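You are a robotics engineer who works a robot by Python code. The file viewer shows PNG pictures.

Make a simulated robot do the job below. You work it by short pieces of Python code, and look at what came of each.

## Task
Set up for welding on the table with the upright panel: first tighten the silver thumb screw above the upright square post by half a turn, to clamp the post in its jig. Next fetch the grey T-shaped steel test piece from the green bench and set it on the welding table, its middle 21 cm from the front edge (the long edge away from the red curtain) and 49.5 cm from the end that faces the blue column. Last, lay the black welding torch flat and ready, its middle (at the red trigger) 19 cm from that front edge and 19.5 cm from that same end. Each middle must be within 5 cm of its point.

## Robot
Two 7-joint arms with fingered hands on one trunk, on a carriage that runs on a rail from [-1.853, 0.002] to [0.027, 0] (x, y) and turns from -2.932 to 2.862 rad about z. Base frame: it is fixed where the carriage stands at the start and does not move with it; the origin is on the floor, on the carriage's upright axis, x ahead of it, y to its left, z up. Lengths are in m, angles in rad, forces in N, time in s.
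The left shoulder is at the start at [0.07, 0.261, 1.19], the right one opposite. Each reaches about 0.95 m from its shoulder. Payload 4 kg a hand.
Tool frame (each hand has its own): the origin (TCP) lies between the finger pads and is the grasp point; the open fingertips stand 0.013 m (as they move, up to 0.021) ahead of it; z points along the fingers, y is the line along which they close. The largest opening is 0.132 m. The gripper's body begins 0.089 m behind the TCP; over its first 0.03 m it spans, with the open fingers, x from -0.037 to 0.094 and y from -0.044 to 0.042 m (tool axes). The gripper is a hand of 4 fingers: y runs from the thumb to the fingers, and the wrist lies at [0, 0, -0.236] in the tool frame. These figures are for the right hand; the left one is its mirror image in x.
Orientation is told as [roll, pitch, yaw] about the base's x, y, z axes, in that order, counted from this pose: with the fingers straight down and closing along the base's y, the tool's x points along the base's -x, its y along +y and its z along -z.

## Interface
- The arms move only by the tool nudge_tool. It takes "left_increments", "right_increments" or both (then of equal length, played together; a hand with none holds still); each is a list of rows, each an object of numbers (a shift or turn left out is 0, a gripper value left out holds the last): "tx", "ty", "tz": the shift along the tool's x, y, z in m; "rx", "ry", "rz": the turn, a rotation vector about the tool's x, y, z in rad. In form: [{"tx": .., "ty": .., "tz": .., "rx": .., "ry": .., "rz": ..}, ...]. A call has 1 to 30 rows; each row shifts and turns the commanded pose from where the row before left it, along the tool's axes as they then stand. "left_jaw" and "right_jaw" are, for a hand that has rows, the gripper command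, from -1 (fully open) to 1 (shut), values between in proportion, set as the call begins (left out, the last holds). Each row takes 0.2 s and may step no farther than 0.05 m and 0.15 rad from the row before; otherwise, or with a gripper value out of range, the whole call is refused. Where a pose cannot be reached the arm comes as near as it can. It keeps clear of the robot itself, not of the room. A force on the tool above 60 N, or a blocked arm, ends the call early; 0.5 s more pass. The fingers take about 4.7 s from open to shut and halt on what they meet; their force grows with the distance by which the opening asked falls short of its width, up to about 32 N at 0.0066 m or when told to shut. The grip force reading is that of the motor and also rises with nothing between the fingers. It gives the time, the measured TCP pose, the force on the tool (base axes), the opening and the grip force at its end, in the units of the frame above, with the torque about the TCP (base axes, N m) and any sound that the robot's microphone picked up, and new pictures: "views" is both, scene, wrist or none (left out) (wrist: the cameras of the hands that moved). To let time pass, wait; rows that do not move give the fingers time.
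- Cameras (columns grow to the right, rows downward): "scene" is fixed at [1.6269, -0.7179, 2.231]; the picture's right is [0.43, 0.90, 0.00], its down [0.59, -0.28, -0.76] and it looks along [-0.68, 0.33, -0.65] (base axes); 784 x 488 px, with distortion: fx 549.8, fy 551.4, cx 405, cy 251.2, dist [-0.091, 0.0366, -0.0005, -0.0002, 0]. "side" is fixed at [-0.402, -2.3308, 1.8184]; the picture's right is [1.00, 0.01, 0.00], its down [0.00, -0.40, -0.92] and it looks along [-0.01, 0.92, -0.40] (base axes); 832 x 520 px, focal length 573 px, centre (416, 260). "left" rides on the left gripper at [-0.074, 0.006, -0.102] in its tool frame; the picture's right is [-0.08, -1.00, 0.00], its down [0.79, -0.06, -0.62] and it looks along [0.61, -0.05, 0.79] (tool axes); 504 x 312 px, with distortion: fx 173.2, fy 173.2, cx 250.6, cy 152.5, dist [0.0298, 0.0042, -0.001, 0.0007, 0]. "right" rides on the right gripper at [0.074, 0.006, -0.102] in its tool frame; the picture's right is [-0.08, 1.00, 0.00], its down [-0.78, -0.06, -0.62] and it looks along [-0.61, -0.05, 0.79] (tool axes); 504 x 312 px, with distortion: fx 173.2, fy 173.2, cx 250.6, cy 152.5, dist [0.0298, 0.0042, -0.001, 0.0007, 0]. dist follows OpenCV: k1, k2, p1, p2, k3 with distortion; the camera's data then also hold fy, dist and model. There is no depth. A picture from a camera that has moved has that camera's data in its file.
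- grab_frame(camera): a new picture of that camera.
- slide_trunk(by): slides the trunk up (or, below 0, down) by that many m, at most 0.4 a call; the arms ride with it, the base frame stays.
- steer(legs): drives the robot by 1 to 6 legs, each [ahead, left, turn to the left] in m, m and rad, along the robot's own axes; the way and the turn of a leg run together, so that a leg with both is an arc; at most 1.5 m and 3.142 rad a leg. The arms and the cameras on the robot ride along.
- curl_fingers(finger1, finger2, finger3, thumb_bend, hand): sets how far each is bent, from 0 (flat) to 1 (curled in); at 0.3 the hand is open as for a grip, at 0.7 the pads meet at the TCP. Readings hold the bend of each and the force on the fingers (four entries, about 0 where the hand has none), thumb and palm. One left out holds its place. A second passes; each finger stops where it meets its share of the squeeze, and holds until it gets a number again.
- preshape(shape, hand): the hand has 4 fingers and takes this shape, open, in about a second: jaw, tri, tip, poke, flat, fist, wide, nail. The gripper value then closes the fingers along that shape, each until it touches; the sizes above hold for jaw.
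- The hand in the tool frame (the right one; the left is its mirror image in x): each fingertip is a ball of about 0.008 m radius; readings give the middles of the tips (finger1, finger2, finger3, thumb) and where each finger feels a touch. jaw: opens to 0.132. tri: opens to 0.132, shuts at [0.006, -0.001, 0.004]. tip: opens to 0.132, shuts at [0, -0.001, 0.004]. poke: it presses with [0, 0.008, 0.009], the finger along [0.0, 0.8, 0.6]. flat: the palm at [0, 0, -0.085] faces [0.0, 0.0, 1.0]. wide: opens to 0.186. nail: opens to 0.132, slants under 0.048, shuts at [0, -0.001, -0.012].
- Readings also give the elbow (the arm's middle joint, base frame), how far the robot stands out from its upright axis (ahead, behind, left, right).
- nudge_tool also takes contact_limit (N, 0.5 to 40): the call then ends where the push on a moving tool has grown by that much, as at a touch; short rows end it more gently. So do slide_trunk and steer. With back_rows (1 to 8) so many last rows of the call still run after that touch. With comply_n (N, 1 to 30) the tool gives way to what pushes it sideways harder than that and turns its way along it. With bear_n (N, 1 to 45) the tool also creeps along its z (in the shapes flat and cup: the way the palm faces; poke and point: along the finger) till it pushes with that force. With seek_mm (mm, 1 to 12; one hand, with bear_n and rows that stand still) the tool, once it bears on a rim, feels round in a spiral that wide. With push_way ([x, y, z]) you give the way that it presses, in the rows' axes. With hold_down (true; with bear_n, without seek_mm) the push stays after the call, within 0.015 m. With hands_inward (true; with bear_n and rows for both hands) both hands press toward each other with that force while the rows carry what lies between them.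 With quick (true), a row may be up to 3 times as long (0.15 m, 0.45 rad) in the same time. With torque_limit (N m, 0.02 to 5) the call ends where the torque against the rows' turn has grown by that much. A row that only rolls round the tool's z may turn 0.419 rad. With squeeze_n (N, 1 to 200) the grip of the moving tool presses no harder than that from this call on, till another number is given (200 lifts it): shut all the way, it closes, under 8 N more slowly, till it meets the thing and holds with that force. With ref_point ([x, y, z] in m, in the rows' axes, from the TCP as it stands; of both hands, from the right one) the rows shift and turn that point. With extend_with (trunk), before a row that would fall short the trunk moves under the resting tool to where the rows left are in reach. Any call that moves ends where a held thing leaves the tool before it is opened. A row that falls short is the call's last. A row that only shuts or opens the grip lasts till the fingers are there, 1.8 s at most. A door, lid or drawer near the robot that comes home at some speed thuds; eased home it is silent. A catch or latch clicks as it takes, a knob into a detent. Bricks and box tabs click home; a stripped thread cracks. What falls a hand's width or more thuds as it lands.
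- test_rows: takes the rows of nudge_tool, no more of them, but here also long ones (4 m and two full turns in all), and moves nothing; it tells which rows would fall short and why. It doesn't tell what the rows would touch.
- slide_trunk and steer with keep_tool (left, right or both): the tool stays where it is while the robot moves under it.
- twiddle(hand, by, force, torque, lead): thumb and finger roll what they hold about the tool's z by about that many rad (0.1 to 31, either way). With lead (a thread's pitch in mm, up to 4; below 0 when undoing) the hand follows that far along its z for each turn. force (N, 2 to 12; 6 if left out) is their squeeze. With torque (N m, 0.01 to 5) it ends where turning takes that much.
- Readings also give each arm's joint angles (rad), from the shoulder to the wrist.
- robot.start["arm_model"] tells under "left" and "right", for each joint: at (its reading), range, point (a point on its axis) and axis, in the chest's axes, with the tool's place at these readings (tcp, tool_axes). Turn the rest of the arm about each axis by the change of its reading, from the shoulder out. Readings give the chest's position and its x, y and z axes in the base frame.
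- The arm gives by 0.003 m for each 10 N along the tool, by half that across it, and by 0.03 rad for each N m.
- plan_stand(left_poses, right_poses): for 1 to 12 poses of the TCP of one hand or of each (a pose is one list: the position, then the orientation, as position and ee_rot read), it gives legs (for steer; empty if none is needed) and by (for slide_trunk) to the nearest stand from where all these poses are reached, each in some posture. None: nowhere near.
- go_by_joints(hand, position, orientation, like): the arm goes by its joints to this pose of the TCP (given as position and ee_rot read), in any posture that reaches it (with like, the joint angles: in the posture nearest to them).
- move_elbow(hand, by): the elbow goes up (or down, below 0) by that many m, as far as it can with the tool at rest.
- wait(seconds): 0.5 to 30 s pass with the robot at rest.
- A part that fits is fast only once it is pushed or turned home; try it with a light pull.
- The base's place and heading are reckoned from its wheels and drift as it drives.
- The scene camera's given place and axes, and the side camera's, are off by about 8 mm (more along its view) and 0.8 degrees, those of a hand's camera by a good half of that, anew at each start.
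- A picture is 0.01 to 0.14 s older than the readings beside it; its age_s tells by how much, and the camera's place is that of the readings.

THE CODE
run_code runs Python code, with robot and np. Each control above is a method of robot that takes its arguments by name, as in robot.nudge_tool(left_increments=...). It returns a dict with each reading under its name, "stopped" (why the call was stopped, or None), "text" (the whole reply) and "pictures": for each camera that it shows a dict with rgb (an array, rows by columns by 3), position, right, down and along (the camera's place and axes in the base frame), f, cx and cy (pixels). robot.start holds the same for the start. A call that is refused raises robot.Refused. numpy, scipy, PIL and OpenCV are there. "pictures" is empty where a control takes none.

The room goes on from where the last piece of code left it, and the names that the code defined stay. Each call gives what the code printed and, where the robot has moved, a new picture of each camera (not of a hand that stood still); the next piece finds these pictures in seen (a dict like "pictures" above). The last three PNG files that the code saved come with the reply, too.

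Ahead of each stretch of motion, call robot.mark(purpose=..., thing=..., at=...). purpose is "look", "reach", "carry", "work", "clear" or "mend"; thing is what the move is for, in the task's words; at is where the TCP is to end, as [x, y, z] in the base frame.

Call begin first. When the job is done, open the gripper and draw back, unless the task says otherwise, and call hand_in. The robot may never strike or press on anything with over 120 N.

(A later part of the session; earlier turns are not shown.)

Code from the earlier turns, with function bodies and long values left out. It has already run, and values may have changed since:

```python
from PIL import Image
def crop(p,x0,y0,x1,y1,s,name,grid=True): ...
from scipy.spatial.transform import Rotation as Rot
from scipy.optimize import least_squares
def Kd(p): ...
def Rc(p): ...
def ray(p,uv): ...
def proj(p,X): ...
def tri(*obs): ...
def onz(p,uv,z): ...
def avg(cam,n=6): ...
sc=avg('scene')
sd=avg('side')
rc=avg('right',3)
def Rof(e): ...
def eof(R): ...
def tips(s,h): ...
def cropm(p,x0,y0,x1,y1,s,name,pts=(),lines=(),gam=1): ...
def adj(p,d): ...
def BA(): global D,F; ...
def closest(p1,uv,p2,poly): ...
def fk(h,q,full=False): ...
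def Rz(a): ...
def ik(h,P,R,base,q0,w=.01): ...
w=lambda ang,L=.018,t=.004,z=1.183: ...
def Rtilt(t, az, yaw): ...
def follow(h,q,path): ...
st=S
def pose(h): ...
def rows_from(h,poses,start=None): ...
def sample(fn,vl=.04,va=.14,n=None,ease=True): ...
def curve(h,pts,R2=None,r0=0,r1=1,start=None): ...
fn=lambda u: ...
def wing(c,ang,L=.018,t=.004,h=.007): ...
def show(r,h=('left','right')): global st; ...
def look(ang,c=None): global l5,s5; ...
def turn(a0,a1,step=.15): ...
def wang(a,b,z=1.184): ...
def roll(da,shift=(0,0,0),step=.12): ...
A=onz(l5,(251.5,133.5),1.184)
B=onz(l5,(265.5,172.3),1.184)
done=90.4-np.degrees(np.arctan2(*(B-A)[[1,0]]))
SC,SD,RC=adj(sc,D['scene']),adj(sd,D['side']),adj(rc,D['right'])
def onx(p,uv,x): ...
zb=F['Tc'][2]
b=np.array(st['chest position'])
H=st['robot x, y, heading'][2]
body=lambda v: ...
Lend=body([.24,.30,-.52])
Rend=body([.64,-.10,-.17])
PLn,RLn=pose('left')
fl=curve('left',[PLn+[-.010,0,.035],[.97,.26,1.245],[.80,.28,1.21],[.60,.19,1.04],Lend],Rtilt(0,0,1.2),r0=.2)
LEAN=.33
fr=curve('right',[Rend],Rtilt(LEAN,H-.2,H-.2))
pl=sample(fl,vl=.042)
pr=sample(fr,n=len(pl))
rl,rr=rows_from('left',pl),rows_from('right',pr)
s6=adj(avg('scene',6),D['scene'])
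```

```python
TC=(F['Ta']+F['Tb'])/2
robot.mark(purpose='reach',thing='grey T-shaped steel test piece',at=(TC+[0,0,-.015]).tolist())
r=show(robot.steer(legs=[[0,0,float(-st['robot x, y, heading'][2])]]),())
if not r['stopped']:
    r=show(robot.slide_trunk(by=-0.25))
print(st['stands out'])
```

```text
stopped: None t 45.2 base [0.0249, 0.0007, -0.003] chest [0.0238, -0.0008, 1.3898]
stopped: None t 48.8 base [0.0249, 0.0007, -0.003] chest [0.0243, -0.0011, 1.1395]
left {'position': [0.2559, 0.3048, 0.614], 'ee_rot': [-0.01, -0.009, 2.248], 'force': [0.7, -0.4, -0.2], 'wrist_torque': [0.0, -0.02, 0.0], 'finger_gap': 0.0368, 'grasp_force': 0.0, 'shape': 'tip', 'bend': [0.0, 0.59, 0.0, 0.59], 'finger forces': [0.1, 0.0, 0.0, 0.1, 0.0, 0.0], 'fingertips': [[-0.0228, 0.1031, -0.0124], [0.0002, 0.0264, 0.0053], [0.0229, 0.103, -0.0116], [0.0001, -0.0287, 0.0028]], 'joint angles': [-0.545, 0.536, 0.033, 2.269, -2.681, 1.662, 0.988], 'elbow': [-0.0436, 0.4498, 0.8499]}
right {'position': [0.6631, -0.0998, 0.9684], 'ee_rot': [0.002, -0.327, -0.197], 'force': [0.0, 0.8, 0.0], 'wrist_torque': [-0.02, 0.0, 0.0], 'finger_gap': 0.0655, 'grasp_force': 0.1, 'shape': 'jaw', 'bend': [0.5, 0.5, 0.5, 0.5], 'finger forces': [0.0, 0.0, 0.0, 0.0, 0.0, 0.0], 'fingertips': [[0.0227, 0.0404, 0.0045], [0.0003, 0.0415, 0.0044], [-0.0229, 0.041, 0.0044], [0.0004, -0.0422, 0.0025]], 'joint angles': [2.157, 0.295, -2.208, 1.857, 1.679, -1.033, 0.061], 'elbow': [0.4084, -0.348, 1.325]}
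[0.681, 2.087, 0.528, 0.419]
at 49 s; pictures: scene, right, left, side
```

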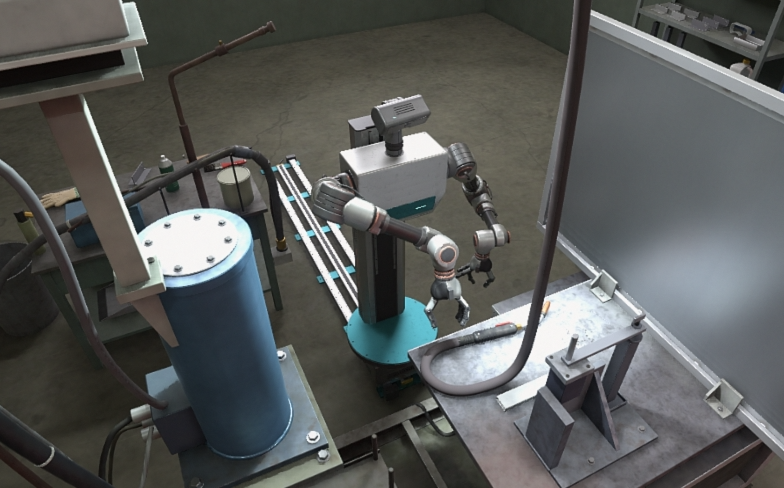

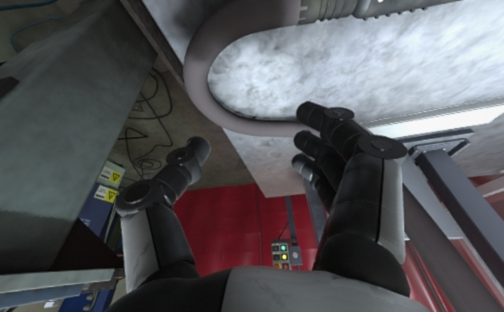

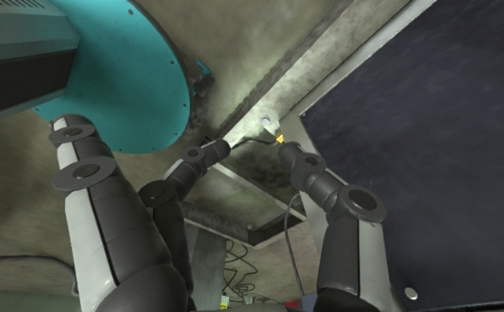

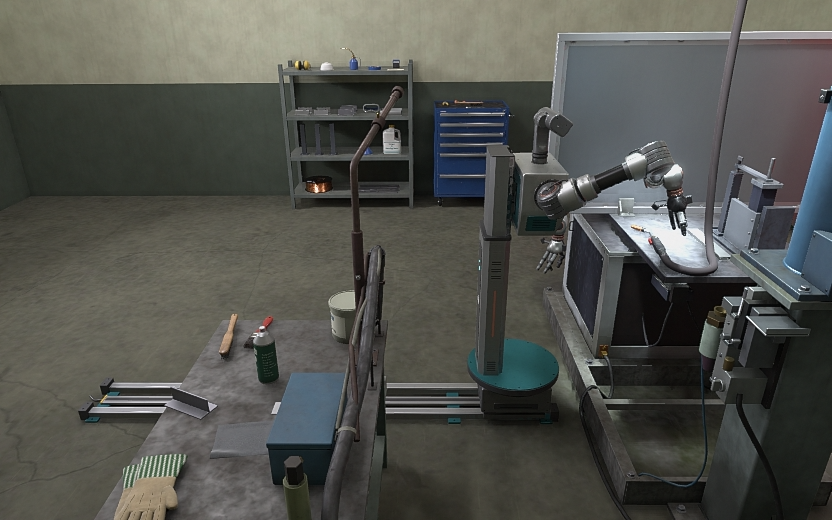

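```python
r=show(robot.steer(legs=[[-1.385,0,0]]),'right')
dT=F['Tb']-F['Ta'];psi=np.arctan2(dT[1],dT[0]);print(TC,np.degrees(psi))
RT=Rtilt(LEAN,psi,psi)
GT=TC+[0,0,-.018]
HOV=GT+[-.025,0.012,.085]
fr=curve('right',[[-.82,-.33,.99],[-1.01,-.60,.97],[-1.12,-.82,.89],HOV],RT)
pr=sample(fr,vl=.045);rr=rows_from('right',pr)
print(len(rr),robot.test_rows(right_increments=rows_from('right',pr+[(GT,RT)]))['text'])
b=st['chest position']
o=follow('right',np.array(st['right_joint angles']),[(P,R,(b[0],0,b[2])) for P,R in pr+[(GT,RT)]])
for x in o[2::3]+[o[-1]]: print(x[0].round(2),round(x[1],3),x[3][3].round(2),x[3][5].round(2))
```

```text
stopped: None t 55.8 base [-1.354, 0.0011, 0.001] chest [-1.3541, 0.0002, 1.1399]
right {'position': [-0.7138, -0.098, 0.9675], 'ee_rot': [0.002, -0.325, -0.195], 'force': [-0.9, 0.0, 0.6], 'wrist_torque': [0.0, 0.0, 0.03], 'finger_gap': 0.0655, 'grasp_force': 0.1, 'shape': 'jaw', 'bend': [0.5, 0.5, 0.5, 0.5], 'finger forces': [0.1, 0.1, 0.0, 0.0, 0.0, 0.0], 'fingertips': [[0.0227, 0.0404, 0.0045], [0.0003, 0.0415, 0.0044], [-0.0229, 0.041, 0.0044], [0.0004, -0.0422, 0.0025]], 'joint angles': [2.157, 0.295, -2.21, 1.859, 1.677, -1.031, 0.061], 'elbow': [-0.9701, -0.3406, 1.3257]}
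[-1.11538588 -0.91074992  0.74320022] -24.994526603502905
23 every row is in reach
right fingertips at the last pose, as now bent (base frame): [[-1.118, -0.866, 0.715], [-1.098, -0.875, 0.722], [-1.079, -0.884, 0.73], [-1.134, -0.95, 0.724]]
[ 2.28  0.55 -2.3   2.09  1.61 -1.03  0.05] 0.0 [-1.02 -0.44  1.34] [-0.83 -0.18  1.21]
[ 2.46  0.89 -2.46  2.31  1.54 -1.11 -0.06] 0.0 [-1.11 -0.54  1.32] [-0.89 -0.3   1.21]
[ 2.68  1.38 -2.57  2.45  1.45 -1.41 -0.28] 0.0 [-1.22 -0.62  1.21] [-0.96 -0.4   1.21]
[ 2.68  1.93 -2.29  2.47  1.36 -1.85 -0.66] 0.0 [-1.31 -0.62  1.03] [-1.04 -0.51  1.2 ]
[ 2.6   2.18 -2.02  2.33  1.27 -1.97 -1.07] 0.0 [-1.37 -0.58  0.97] [-1.1  -0.61  1.19]
[ 2.53  2.27 -1.9   2.04  1.16 -1.89 -1.45] 0.0 [-1.4  -0.57  0.96] [-1.16 -0.72  1.15]
[ 2.51  2.24 -1.93  1.63  1.09 -1.68 -1.76] 0.0 [-1.4  -0.57  0.96] [-1.2  -0.83  1.08]
[ 2.69  2.19 -2.27  1.19  1.06 -1.33 -1.94] 0.0 [-1.35 -0.58  0.95] [-1.18 -0.88  0.95]
[ 2.69  2.19 -2.27  1.19  1.06 -1.33 -1.94] 0.0 [-1.35 -0.58  0.95] [-1.18 -0.88  0.95]
at 56 s; pictures: scene, right, left, side
```

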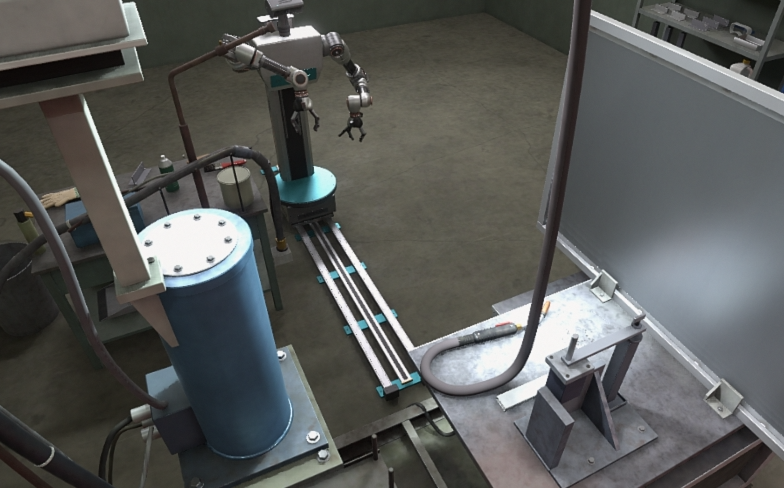

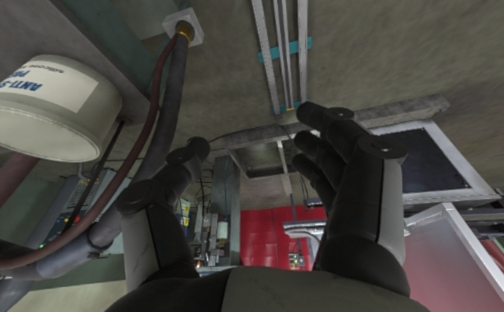

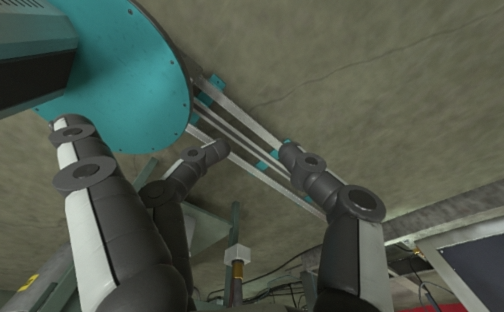

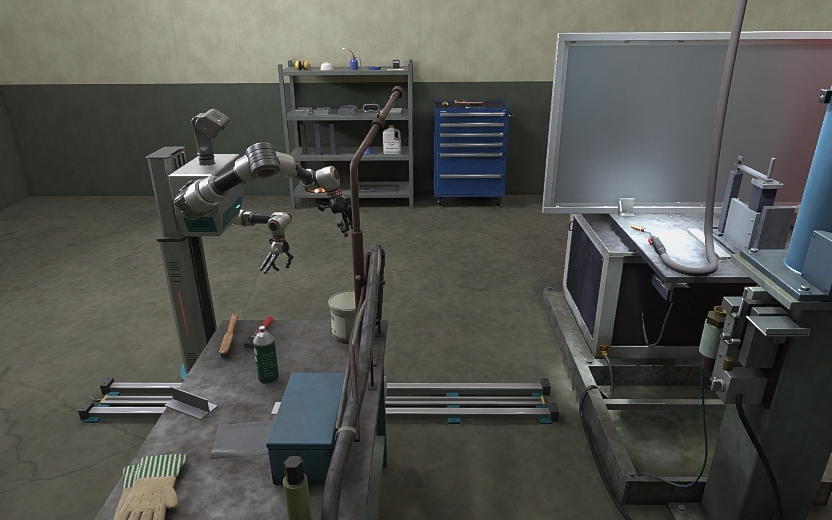

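```python
r=show(robot.nudge_tool(right_increments=rr,right_jaw=.3),'right')
def teelines(c,psi,L=.075,w=.035,h=.046):
    R=Rz(psi);base=[c+R@np.array([i*L,j*w,-h]) for i,j in[(1,1),(1,-1),(-1,-1),(-1,1),(1,1)]]
    web=[c+R@np.array([i*L,0,-h*j]) for i,j in[(1,0),(1,1),(-1,1),(-1,0),(1,0)]]
    return [base,web]
r7=adj(avg('right',2),D['right']);d7=adj(avg('side',3),D['side']);s7=adj(avg('scene',3),D['scene'])
TT=tips(st,'right')
cropm(r7,100,0,420,260,3,'a.png',TT,teelines(TC,psi),gam=.8)
cropm(d7,130,330,240,430,8,'b.png',TT,teelines(TC,psi),gam=.8)
cropm(s7,100,115,180,195,9,'c.png',TT,teelines(TC,psi),gam=.8)
```

```text
stopped: None t 61.4 base [-1.3543, 0.001, 0.001] chest [-1.3544, 0.0012, 1.1394]
right {'position': [-1.1407, -0.897, 0.8133], 'ee_rot': [-0.003, -0.327, -0.435], 'force': [0.6, -0.6, 0.0], 'wrist_torque': [-0.02, 0.01, 0.01], 'finger_gap': 0.0462, 'grasp_force': 0.1, 'shape': 'jaw', 'bend': [0.56, 0.56, 0.56, 0.56], 'finger forces': [0.1, 0.0, 0.1, 0.0, 0.0, 0.0], 'fingertips': [[0.0223, 0.0311, 0.0054], [-0.0002, 0.0314, 0.0049], [-0.023, 0.0309, 0.0044], [-0.0003, -0.0338, 0.0035]], 'joint angles': [2.222, 2.133, -2.004, 1.426, 1.293, -1.337, -1.789], 'elbow': [-1.414, -0.5893, 1.0246]}
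{"right joints allow a turn about the tool's z of": [5.061, -1.222]}
at 61 s; pictures: scene, right, side, a.png, b.png, c.png
```

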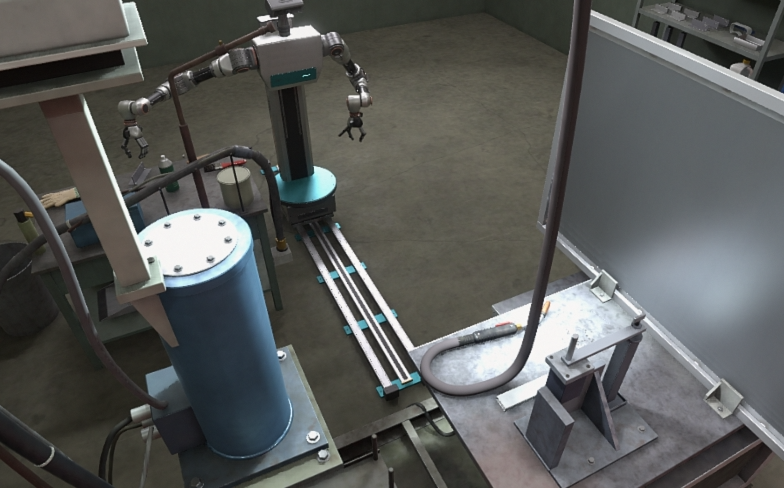

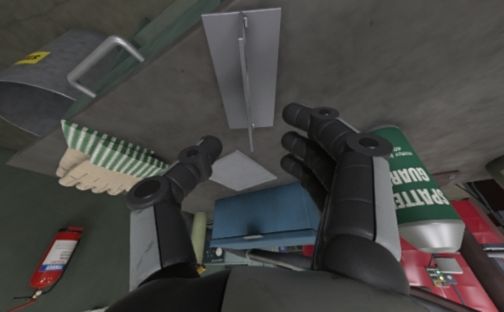

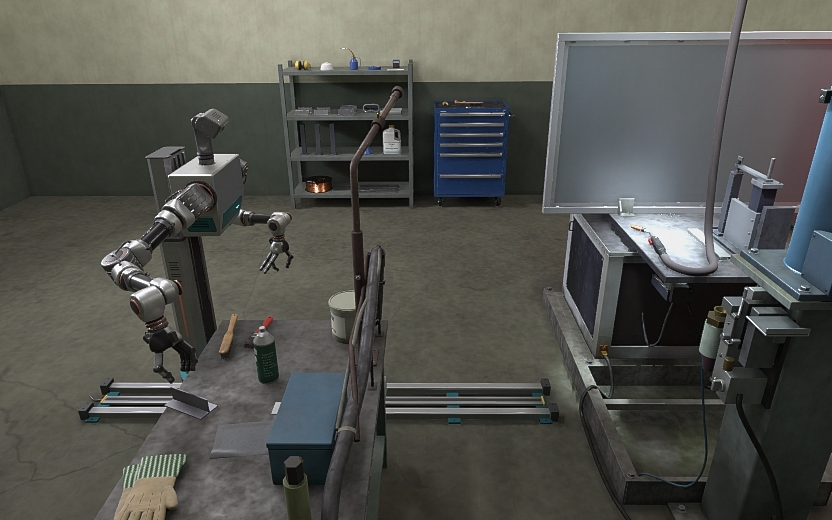

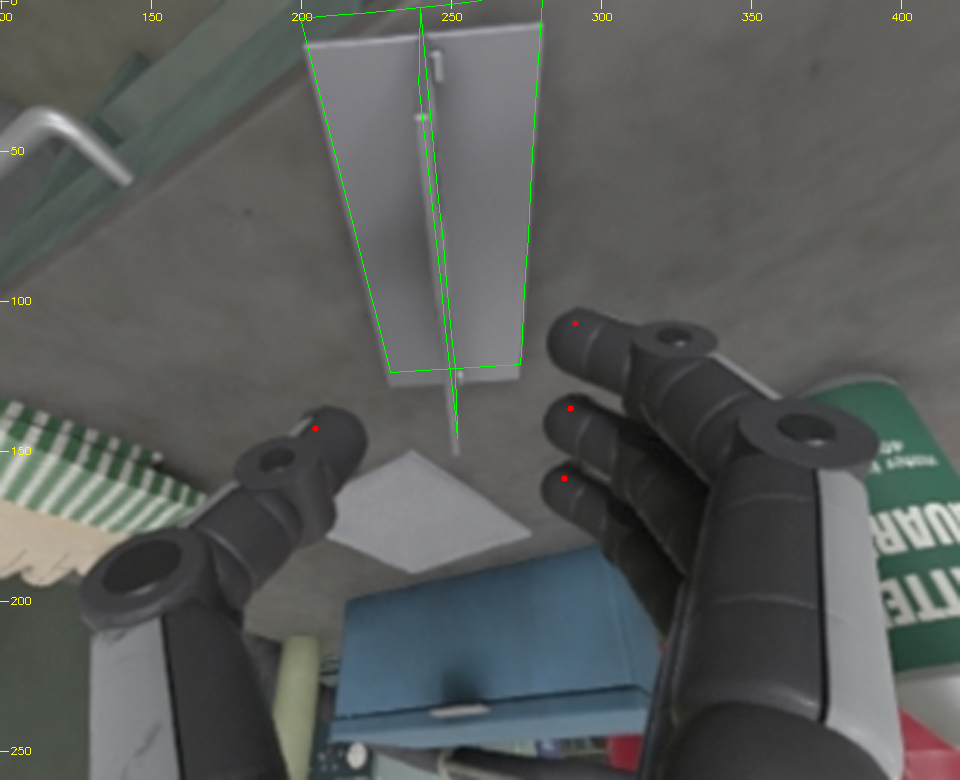

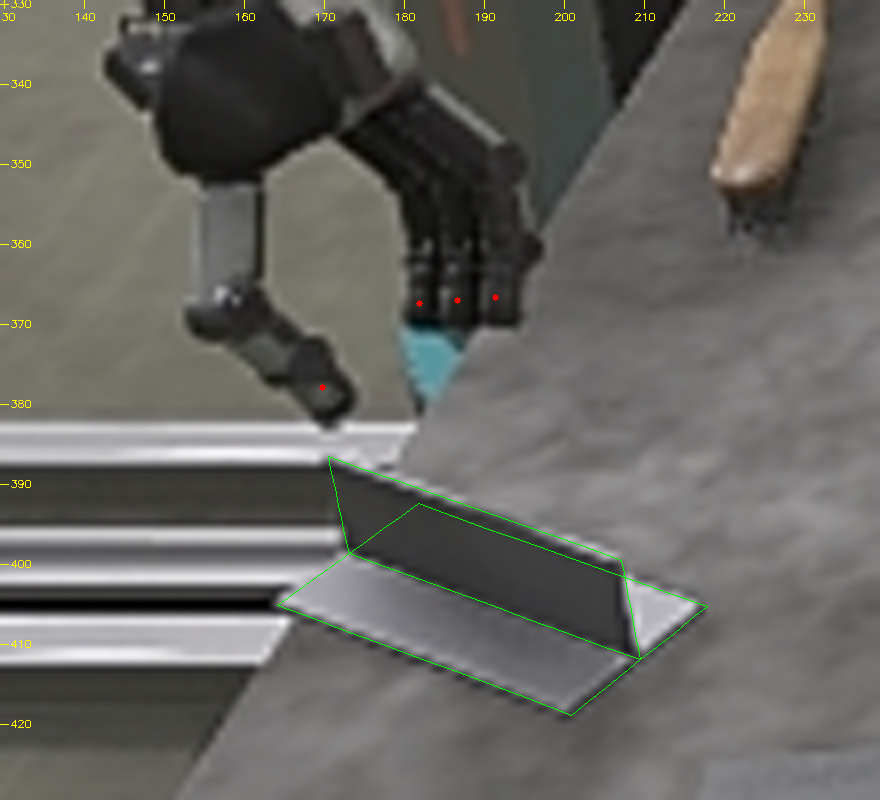

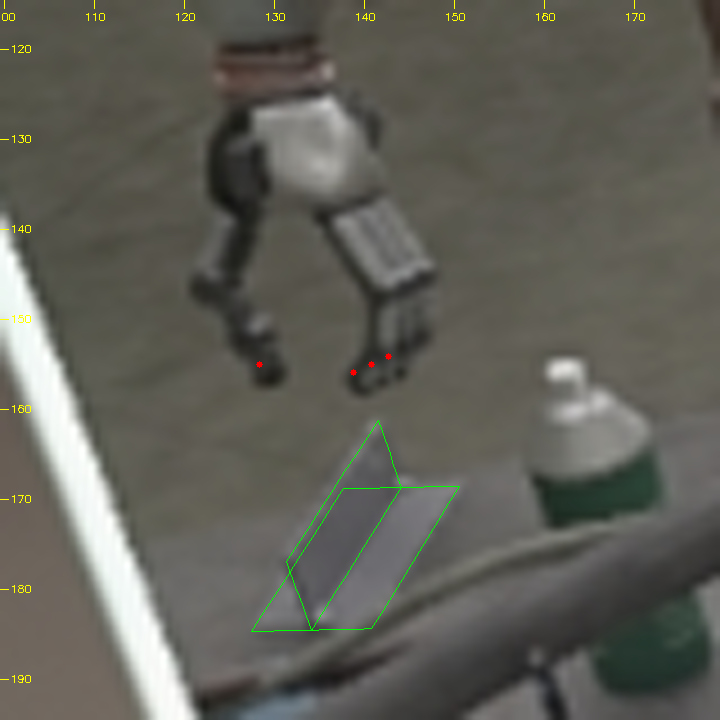

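```python
GT=TC+[.001,-.0005,-.016]
r=show(robot.nudge_tool(right_increments=rows_from('right',sample(curve('right',[GT],RT),vl=.02)),right_jaw=.6),'right')
if not r['stopped'] and np.linalg.norm(r['right_force'])<3:
    r=show(robot.nudge_tool(right_increments=[{}]*3,right_jaw=1),'right')
```

```text
stopped: None t 63.0 base [-1.3543, 0.0011, 0.001] chest [-1.3548, 0.0016, 1.1391]
right {'position': [-1.1149, -0.9119, 0.7263], 'ee_rot': [0.001, -0.334, -0.435], 'force': [0.3, -0.7, 1.8], 'wrist_torque': [0.06, -0.02, -0.01], 'finger_gap': 0.026, 'grasp_force': 0.0, 'shape': 'jaw', 'bend': [0.63, 0.62, 0.62, 0.62], 'finger forces': [1.4, 0.0, 0.0, 0.0, 0.1, 0.0], 'fingertips': [[0.0235, 0.0197, 0.0046], [-0.0002, 0.0203, 0.0048], [-0.0227, 0.0204, 0.0055], [0.0001, -0.0217, 0.0042]], 'touch': [[0.0287, 0.0196, 0.0127], None, None, None], 'joint angles': [2.384, 2.053, -2.349, 1.197, 1.353, -1.103, -1.857], 'elbow': [-1.3725, -0.6022, 1.0131]}
{"right joints allow a turn about the tool's z of": [5.061, -1.047]}
stopped: None t 65.5 base [-1.3544, 0.0011, 0.001] chest [-1.3547, 0.0015, 1.139]
right {'position': [-1.115, -0.9116, 0.7261], 'ee_rot': [0.003, -0.336, -0.434], 'force': [0.7, 0.6, 0.6], 'mean force': [0.18, 0.69, 1.92], 'wrist_torque': [0.01, -0.07, 0.07], 'finger_gap': 0.0005, 'grasp_force': 26.0, 'shape': 'jaw', 'bend': [0.71, 0.71, 0.71, 0.69], 'finger forces': [5.7, 7.6, 8.3, 0.0, 20.6, 0.1], 'fingertips': [[0.0233, 0.0075, 0.0043], [-0.0004, 0.0054, 0.0052], [-0.0235, 0.0061, 0.0049], [-0.0001, -0.0098, 0.0027]], 'touch': [[0.0225, 0.0003, 0.0039], [0.0003, 0.0006, 0.0047], [-0.023, -0.0008, 0.0047], [0.0005, -0.0031, 0.0034]], 'joint angles': [2.382, 2.054, -2.347, 1.199, 1.353, -1.103, -1.859], 'elbow': [-1.3749, -0.5999, 1.0125]}
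{"right joints allow a turn about the tool's z of": [5.061, -1.047]}
at 66 s; pictures: scene, right, side
```

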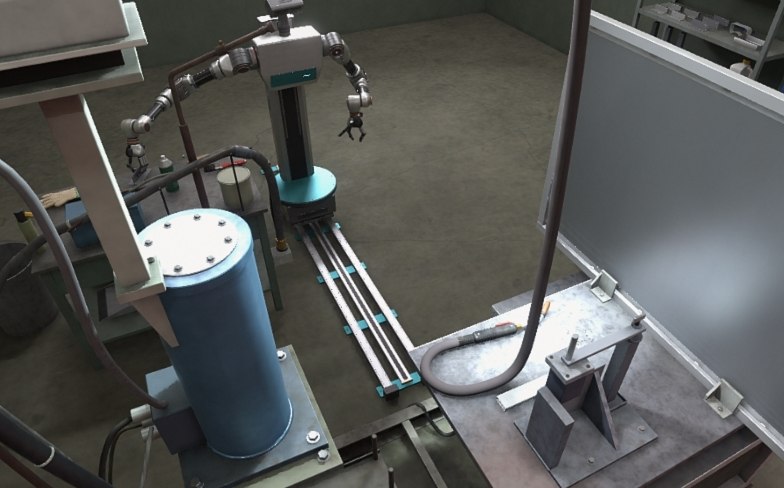

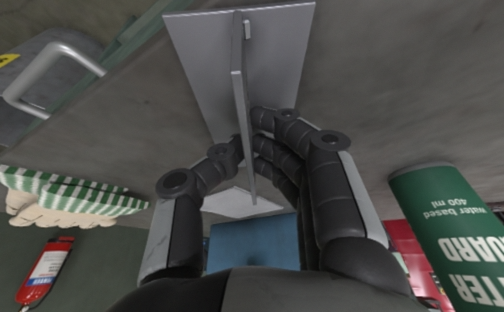

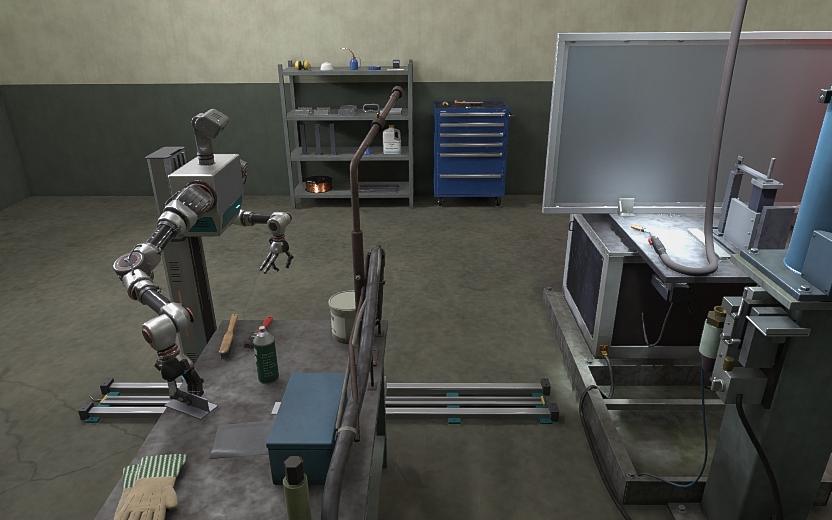

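```python
TGT=np.array([.799,.297,.82])
robot.mark(purpose='carry',thing='grey T-shaped steel test piece',at=TGT.tolist())
rg=seen['right']
P,R=pose('right')
r=show(robot.nudge_tool(right_increments=rows_from('right',sample(curve('right',[P+[0,0,.025],P+[-.005,.02,.085]]),vl=.025))),'right')
```

```text
stopped: None t 67.4 base [-1.3543, 0.0011, 0.001] chest [-1.3548, 0.0009, 1.14]
right {'position': [-1.1194, -0.8942, 0.8108], 'ee_rot': [0.003, -0.334, -0.435], 'force': [-0.1, 0.5, -5.3], 'wrist_torque': [0.0, -0.02, -0.02], 'finger_gap': 0.0, 'grasp_force': 32.2, 'shape': 'jaw', 'bend': [0.7, 0.71, 0.71, 0.69], 'finger forces': [8.7, 10.2, 9.6, 0.0, 28.2, 0.1], 'fingertips': [[0.0228, 0.0062, 0.0048], [-0.0004, 0.0054, 0.0052], [-0.0229, 0.0049, 0.0047], [0.0006, -0.0089, 0.0028]], 'touch': [[0.0228, 0.0015, 0.0042], [-0.0001, 0.001, 0.0049], [-0.0235, -0.0001, 0.004], [-0.0008, -0.0029, 0.004]], 'joint angles': [2.229, 2.107, -2.044, 1.433, 1.299, -1.306, -1.749], 'elbow': [-1.4075, -0.5935, 1.0281]}
{"right joints allow a turn about the tool's z of": [4.887, -1.222]}
at 67 s; pictures: scene, right, side
```

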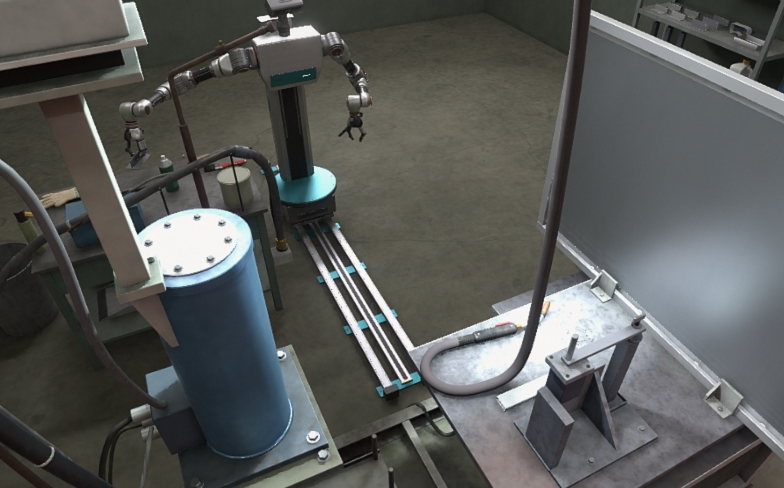

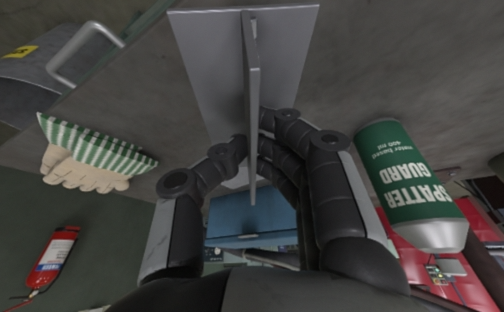

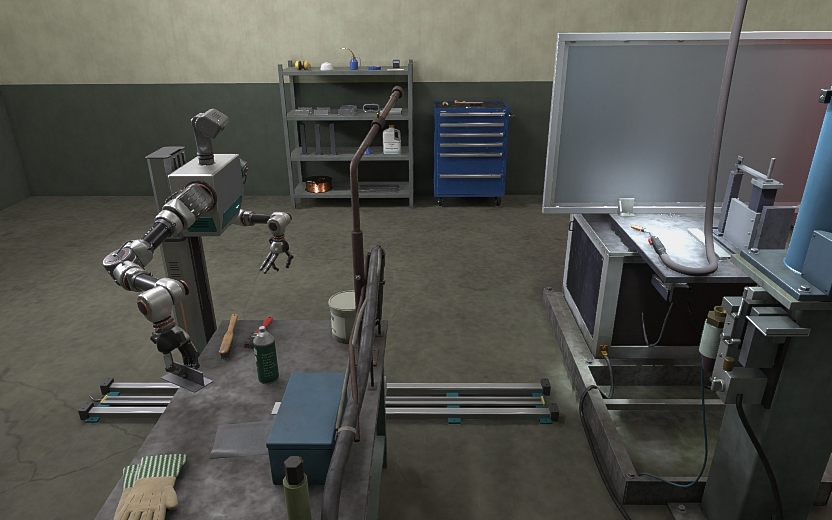

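```python
fr=curve('right',[[-1.11,-.80,.91],[-1.02,-.60,.98],[-.83,-.33,.985],[-.715,-.12,.97]])
pr=sample(fr,vl=.04);rr=rows_from('right',pr)
t=robot.test_rows(right_increments=rr)['text'];print(len(rr),t)
if t.startswith('every'):
    r=show(robot.nudge_tool(right_increments=rr));print(r['stands out'])
```

```text
25 right hand would fall short: row 13, 14 (row 13: joint 1, 4, 6 at its end (1 is at the shoulder); short by 0.02 m and 0.0 rad; another posture of the arm reaches the last pose; with extend_with the robot looks for a place from which the rows are in reach)
right fingertips at the last pose, as now bent (base frame): [[-0.729, -0.106, 0.957], [-0.71, -0.116, 0.965], [-0.69, -0.126, 0.972], [-0.717, -0.129, 0.966]]
at 67 s; pictures: scene, side
```

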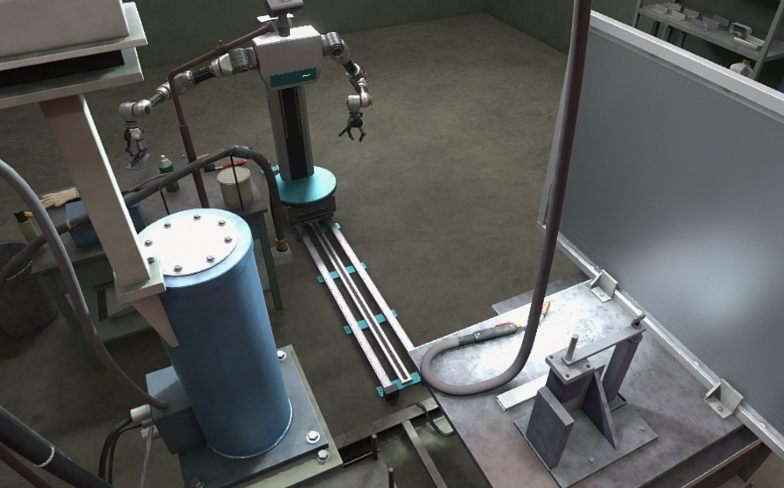

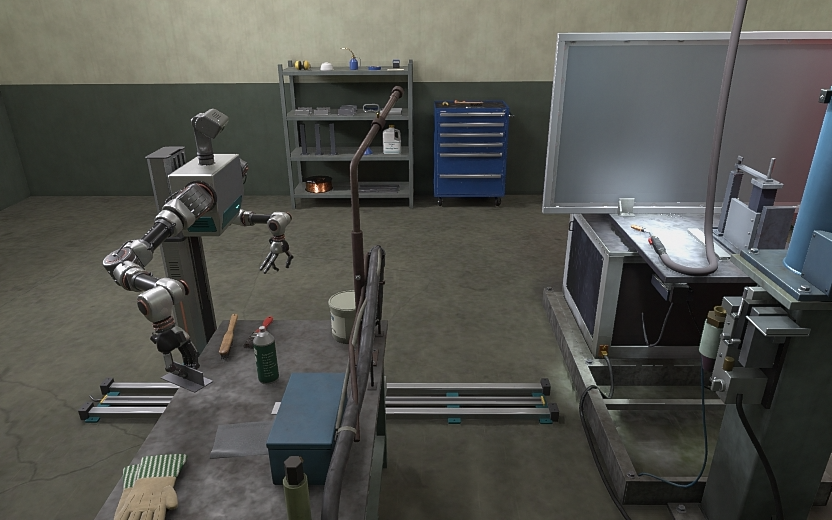

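```python
cands=[[[-1.10,-.83,.93],[-1.02,-.71,1.0],[-.87,-.54,1.0],[-.76,-.33,.99],[-.715,-.12,.97]],
[[-1.09,-.85,.94],[-.99,-.75,1.01],[-.83,-.57,1.01],[-.74,-.35,1.0],[-.715,-.12,.97]]]
b=st['chest position']
for W in cands:
    pr=sample(curve('right',W),vl=.04);rr=rows_from('right',pr)
    print(len(rr),robot.test_rows(right_increments=rr)['text'].split('\n')[0])
    o=follow('right',np.array(st['right_joint angles']),[(P,R,(b[0],0,b[2])) for P,R in pr])
    for x in o[2::4]+[o[-1]]: print(x[0].round(2),round(x[1],3),x[3][3].round(2))
```

```text
26 every row is in reach
[ 2.18  2.13 -1.82  1.66  1.29 -1.53 -1.6 ] 0.0 [-1.42 -0.59  1.04]
[ 2.18  2.05 -1.7   2.01  1.36 -1.75 -1.22] 0.0 [-1.4  -0.61  1.05]
[ 2.16  1.83 -1.83  2.2   1.39 -1.68 -0.79] 0.0 [-1.33 -0.63  1.1 ]
[ 2.09  1.46 -1.92  2.22  1.41 -1.54 -0.4 ] 0.0 [-1.22 -0.63  1.17]
[ 2.    1.06 -1.92  2.14  1.42 -1.46 -0.07] 0.0 [-1.09 -0.57  1.22]
[ 1.92  0.67 -1.88  1.99  1.45 -1.43  0.17] 0.0 [-0.99 -0.47  1.24]
[ 1.87  0.43 -1.85  1.84  1.47 -1.43  0.27] 0.0 [-0.95 -0.39  1.24]
27 every row is in reach
[ 2.19  2.09 -1.82  1.59  1.3  -1.53 -1.64] 0.0 [-1.41 -0.6   1.04]
[ 2.2   1.96 -1.73  1.83  1.36 -1.72 -1.3 ] 0.0 [-1.37 -0.62  1.07]
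[ 2.17  1.74 -1.85  1.99  1.4  -1.63 -0.91] 0.0 [-1.31 -0.63  1.11]
[ 2.09  1.43 -1.92  2.04  1.43 -1.52 -0.54] 0.0 [-1.21 -0.63  1.17]
[ 2.01  1.1  -1.92  2.04  1.44 -1.45 -0.21] 0.0 [-1.1  -0.58  1.21]
[ 1.94  0.75 -1.89  1.98  1.46 -1.43  0.09] 0.0 [-1.01 -0.49  1.24]
[ 1.88  0.43 -1.86  1.84  1.47 -1.43  0.27] 0.0 [-0.95 -0.39  1.24]
[ 1.88  0.43 -1.86  1.84  1.47 -1.43  0.27] 0.0 [-0.95 -0.39  1.24]
at 67 s; pictures: scene, side
```

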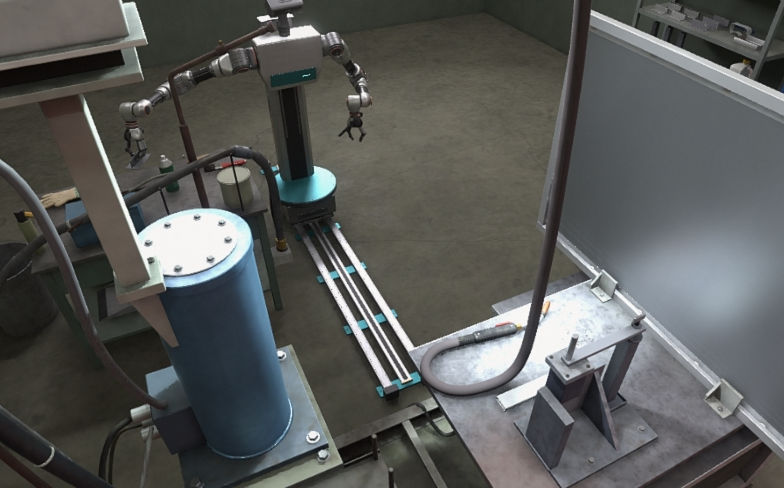

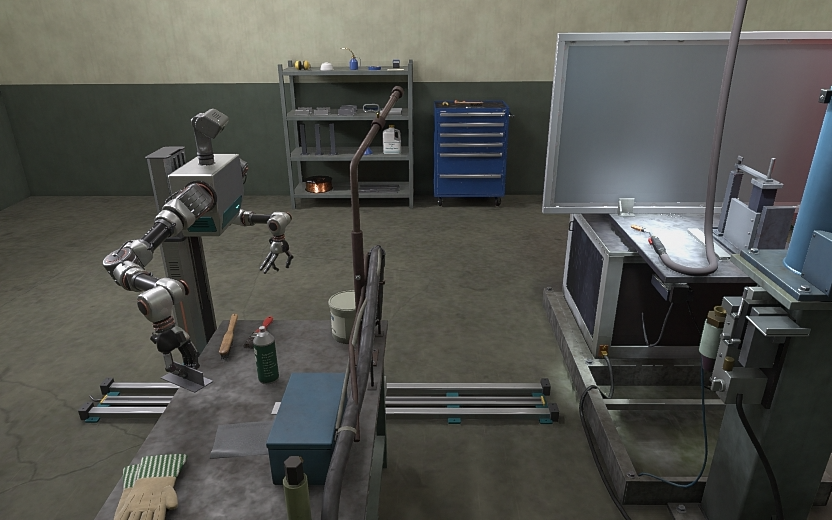

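```python
pr=sample(curve('right',[[-1.10,-.83,.93],[-1.02,-.71,1.0],[-.875,-.535,1.0],[-.78,-.33,.99],[-.715,-.12,.97]]),vl=.04);rr=rows_from('right',pr)
t=robot.test_rows(right_increments=rr)['text'];print(len(rr),t)
if t.startswith('every'):
    r=show(robot.nudge_tool(right_increments=rr));print(r['stands out'])
```

```text
26 every row is in reach
right fingertips at the last pose, as now bent (base frame): [[-0.729, -0.105, 0.957], [-0.71, -0.115, 0.965], [-0.691, -0.126, 0.972], [-0.717, -0.129, 0.967]]
stopped: None t 73.2 base [-1.3544, 0.0011, 0.001] chest [-1.3546, 0.0015, 1.137]
left {'position': [-1.1228, 0.3053, 0.6143], 'ee_rot': [-0.01, -0.01, 2.248], 'force': [0.3, 1.0, 0.8], 'wrist_torque': [0.0, -0.02, 0.02], 'finger_gap': 0.0368, 'grasp_force': 0.1, 'shape': 'tip', 'bend': [0.0, 0.59, 0.0, 0.59], 'finger forces': [0.1, 0.0, 0.0, 0.1, 0.1, 0.0], 'fingertips': [[-0.0228, 0.1031, -0.0124], [0.0002, 0.0264, 0.0053], [0.0229, 0.103, -0.0116], [0.0001, -0.0287, 0.0028]], 'joint angles': [-0.545, 0.536, 0.035, 2.271, -2.681, 1.663, 0.988], 'elbow': [-1.422, 0.453, 0.8494]}
right {'position': [-0.715, -0.1196, 0.9685], 'ee_rot': [0.001, -0.334, -0.435], 'force': [0.1, -0.5, -5.2], 'wrist_torque': [0.02, -0.03, -0.03], 'finger_gap': 0.0, 'grasp_force': 32.0, 'shape': 'jaw', 'bend': [0.7, 0.71, 0.71, 0.69], 'finger forces': [8.9, 9.7, 9.9, 0.0, 28.1, 0.0], 'fingertips': [[0.0228, 0.0062, 0.0048], [-0.0004, 0.0054, 0.0052], [-0.0229, 0.0049, 0.0047], [0.0006, -0.0089, 0.0028]], 'touch': [[0.023, 0.0024, 0.0034], [0.0009, 0.0017, 0.0052], [-0.0228, -0.0003, 0.0036], [0.0003, -0.0033, 0.0045]], 'joint angles': [1.855, 0.431, -1.827, 1.841, 1.459, -1.457, 0.269], 'elbow': [-0.9477, -0.388, 1.2316]}
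{"right joints allow a turn about the tool's z of": [2.793, -3.142]}
[1.592, 0.708, 0.528, 0.458]
at 73 s; pictures: scene, right, side
```

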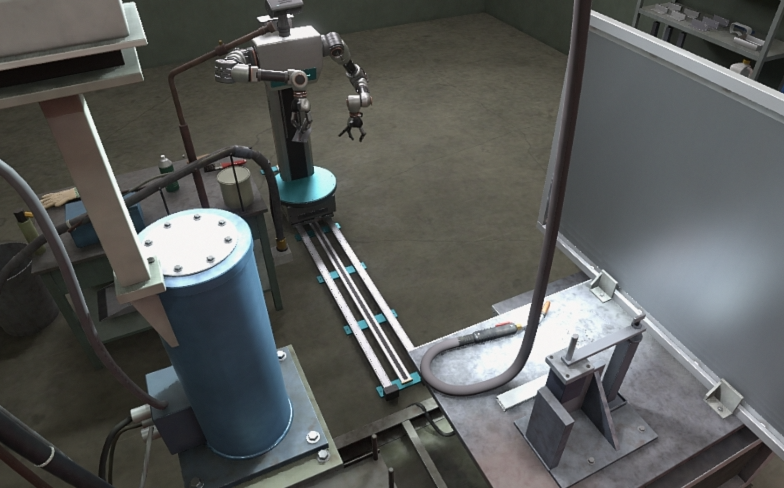

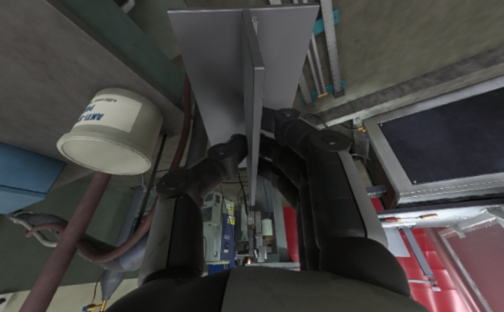

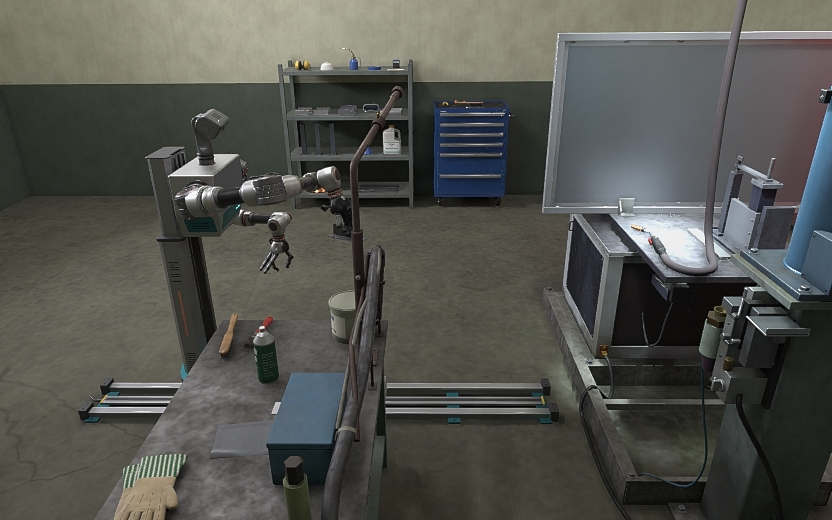

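```python
r=show(robot.steer(legs=[[1.378,0,0],[0,0,0.70]]),'right')
r8=adj(avg('right',2),D['right']);d8=adj(avg('side',3),D['side']);s8=adj(avg('scene',3),D['scene'])
TT=tips(st,'right');P,R=pose('right')
ang=psi+st['robot x, y, heading'][2]
cropm(s8,480,210,620,340,7,'a.png',TT,teelines(P+[0,0,.024],ang)+teelines(np.array([.799,.297,.843]),.1),gam=.9)
cropm(d8,590,150,700,250,8,'b.png',TT,teelines(P+[0,0,.024],ang),gam=.8)
```

```text
stopped: None t 82.3 base [0.0204, 0.0009, 0.667] chest [0.0201, 0.0007, 1.1386]
right {'position': [0.5973, 0.299, 0.9686], 'ee_rot': [0.001, -0.333, 0.23], 'force': [-0.2, -0.6, -6.1], 'wrist_torque': [0.03, 0.01, 0.0], 'finger_gap': 0.0, 'grasp_force': 32.0, 'shape': 'jaw', 'bend': [0.71, 0.71, 0.71, 0.69], 'finger forces': [9.4, 9.5, 10.6, 0.0, 29.4, 0.0], 'fingertips': [[0.0228, 0.0062, 0.0048], [-0.0004, 0.0054, 0.0052], [-0.0229, 0.004, 0.0046], [-0.0002, -0.0103, 0.0028]], 'touch': [[0.023, 0.0016, 0.0044], [0.0, -0.0003, 0.0057], [-0.0227, -0.0007, 0.0045], [0.0, -0.0037, 0.0041]], 'joint angles': [1.855, 0.431, -1.827, 1.84, 1.459, -1.456, 0.269], 'elbow': [0.5833, -0.0565, 1.2266]}
at 82 s; pictures: scene, right, left, side, a.png, b.png
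```

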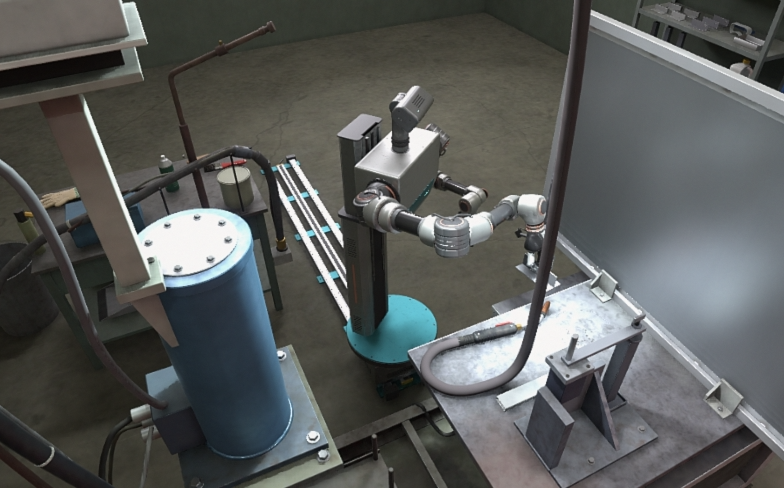

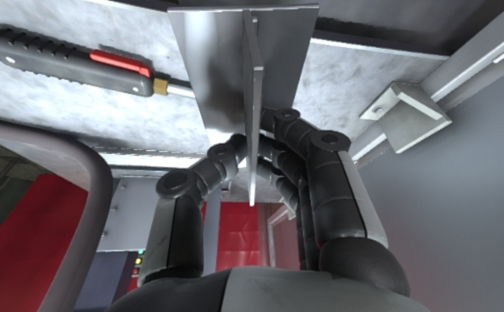

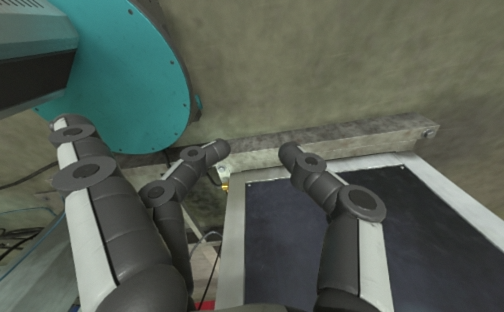

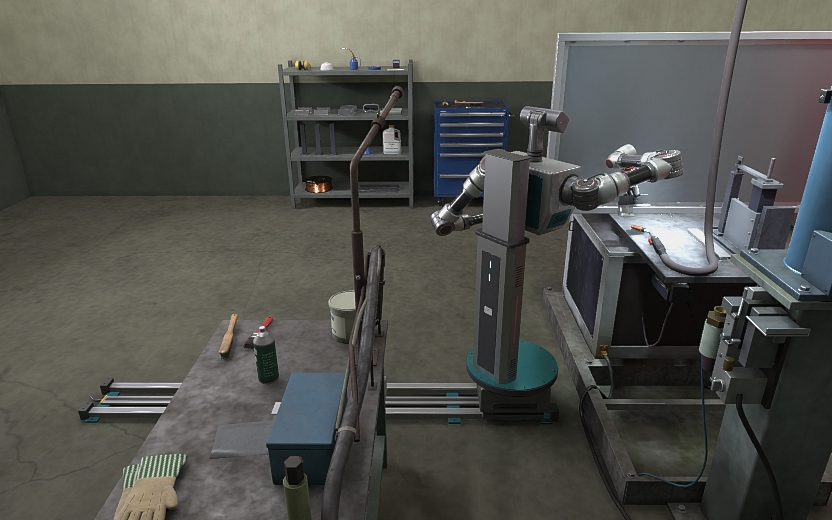

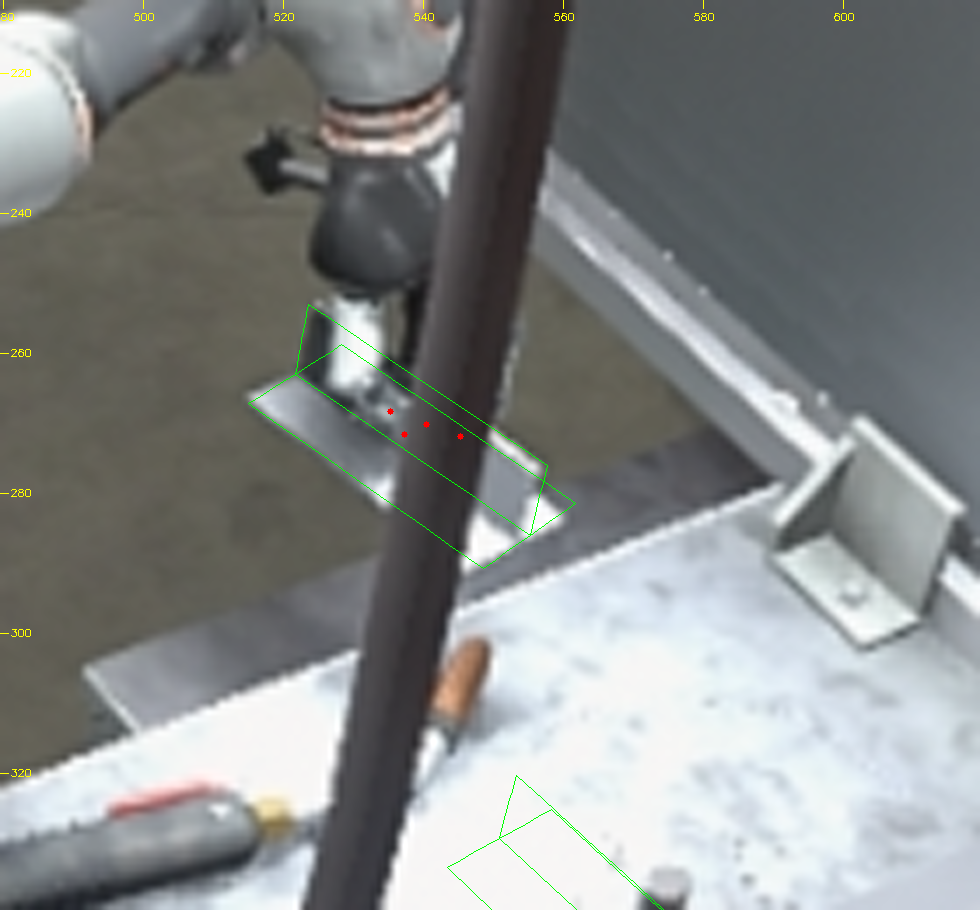

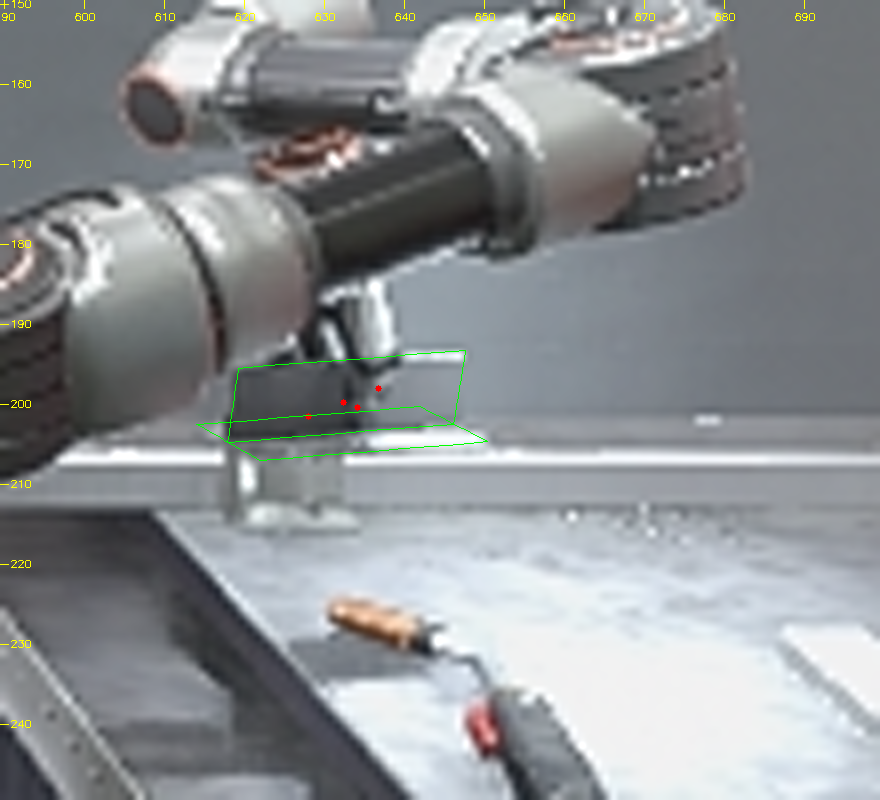

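```python
cropm(rg,150,0,330,215,4,'a.png',gam=.7);A=np.array(Image.open('a.png'));cropm(r8,150,0,330,215,4,'a.png',gam=.7)
Image.fromarray(np.hstack([A,np.array(Image.open('a.png'))])).save('a.png')
def fitT(p,uvs,c0,psi0):
    M=np.array([[-.075,-.035,-.045],[-.075,.035,-.045],[-.075,0,0],[.075,0,0]])
    f=lambda x:(proj(p,x[:3]+M@Rot.from_euler('xyz',x[3:]).as_matrix().T)-uvs).ravel()
    o=least_squares(f,np.r_[c0,0,0,psi0]);return o.x[:3].round(4),np.degrees(o.x[3:]).round(1),o.fun.round(1)
print(fitT(adj(rg,D['right']),[(163,16),(315,3.5),(236,72),(254.5,203)],TC,psi))
print(fitT(r8,[(167,10.5),(319,6),(258,68),(252,205)],P+[0,0,.024],ang),P)
```

```text
(array([-1.1113, -0.9138,  0.7486]), array([  0.3,   0.4, -25.6]), array([-0.5,  0.6,  0.6,  0.4, -0.1, -0.5, -0.1, -0.5]))
(array([0.6004, 0.3022, 0.993 ]), array([-4.7, -0.5,  8.5]), array([-0.8,  1. ,  1. ,  0.5,  0. , -0.8, -0.4, -0.8])) [0.5973 0.299  0.9686]
at 82 s; pictures: a.png
```

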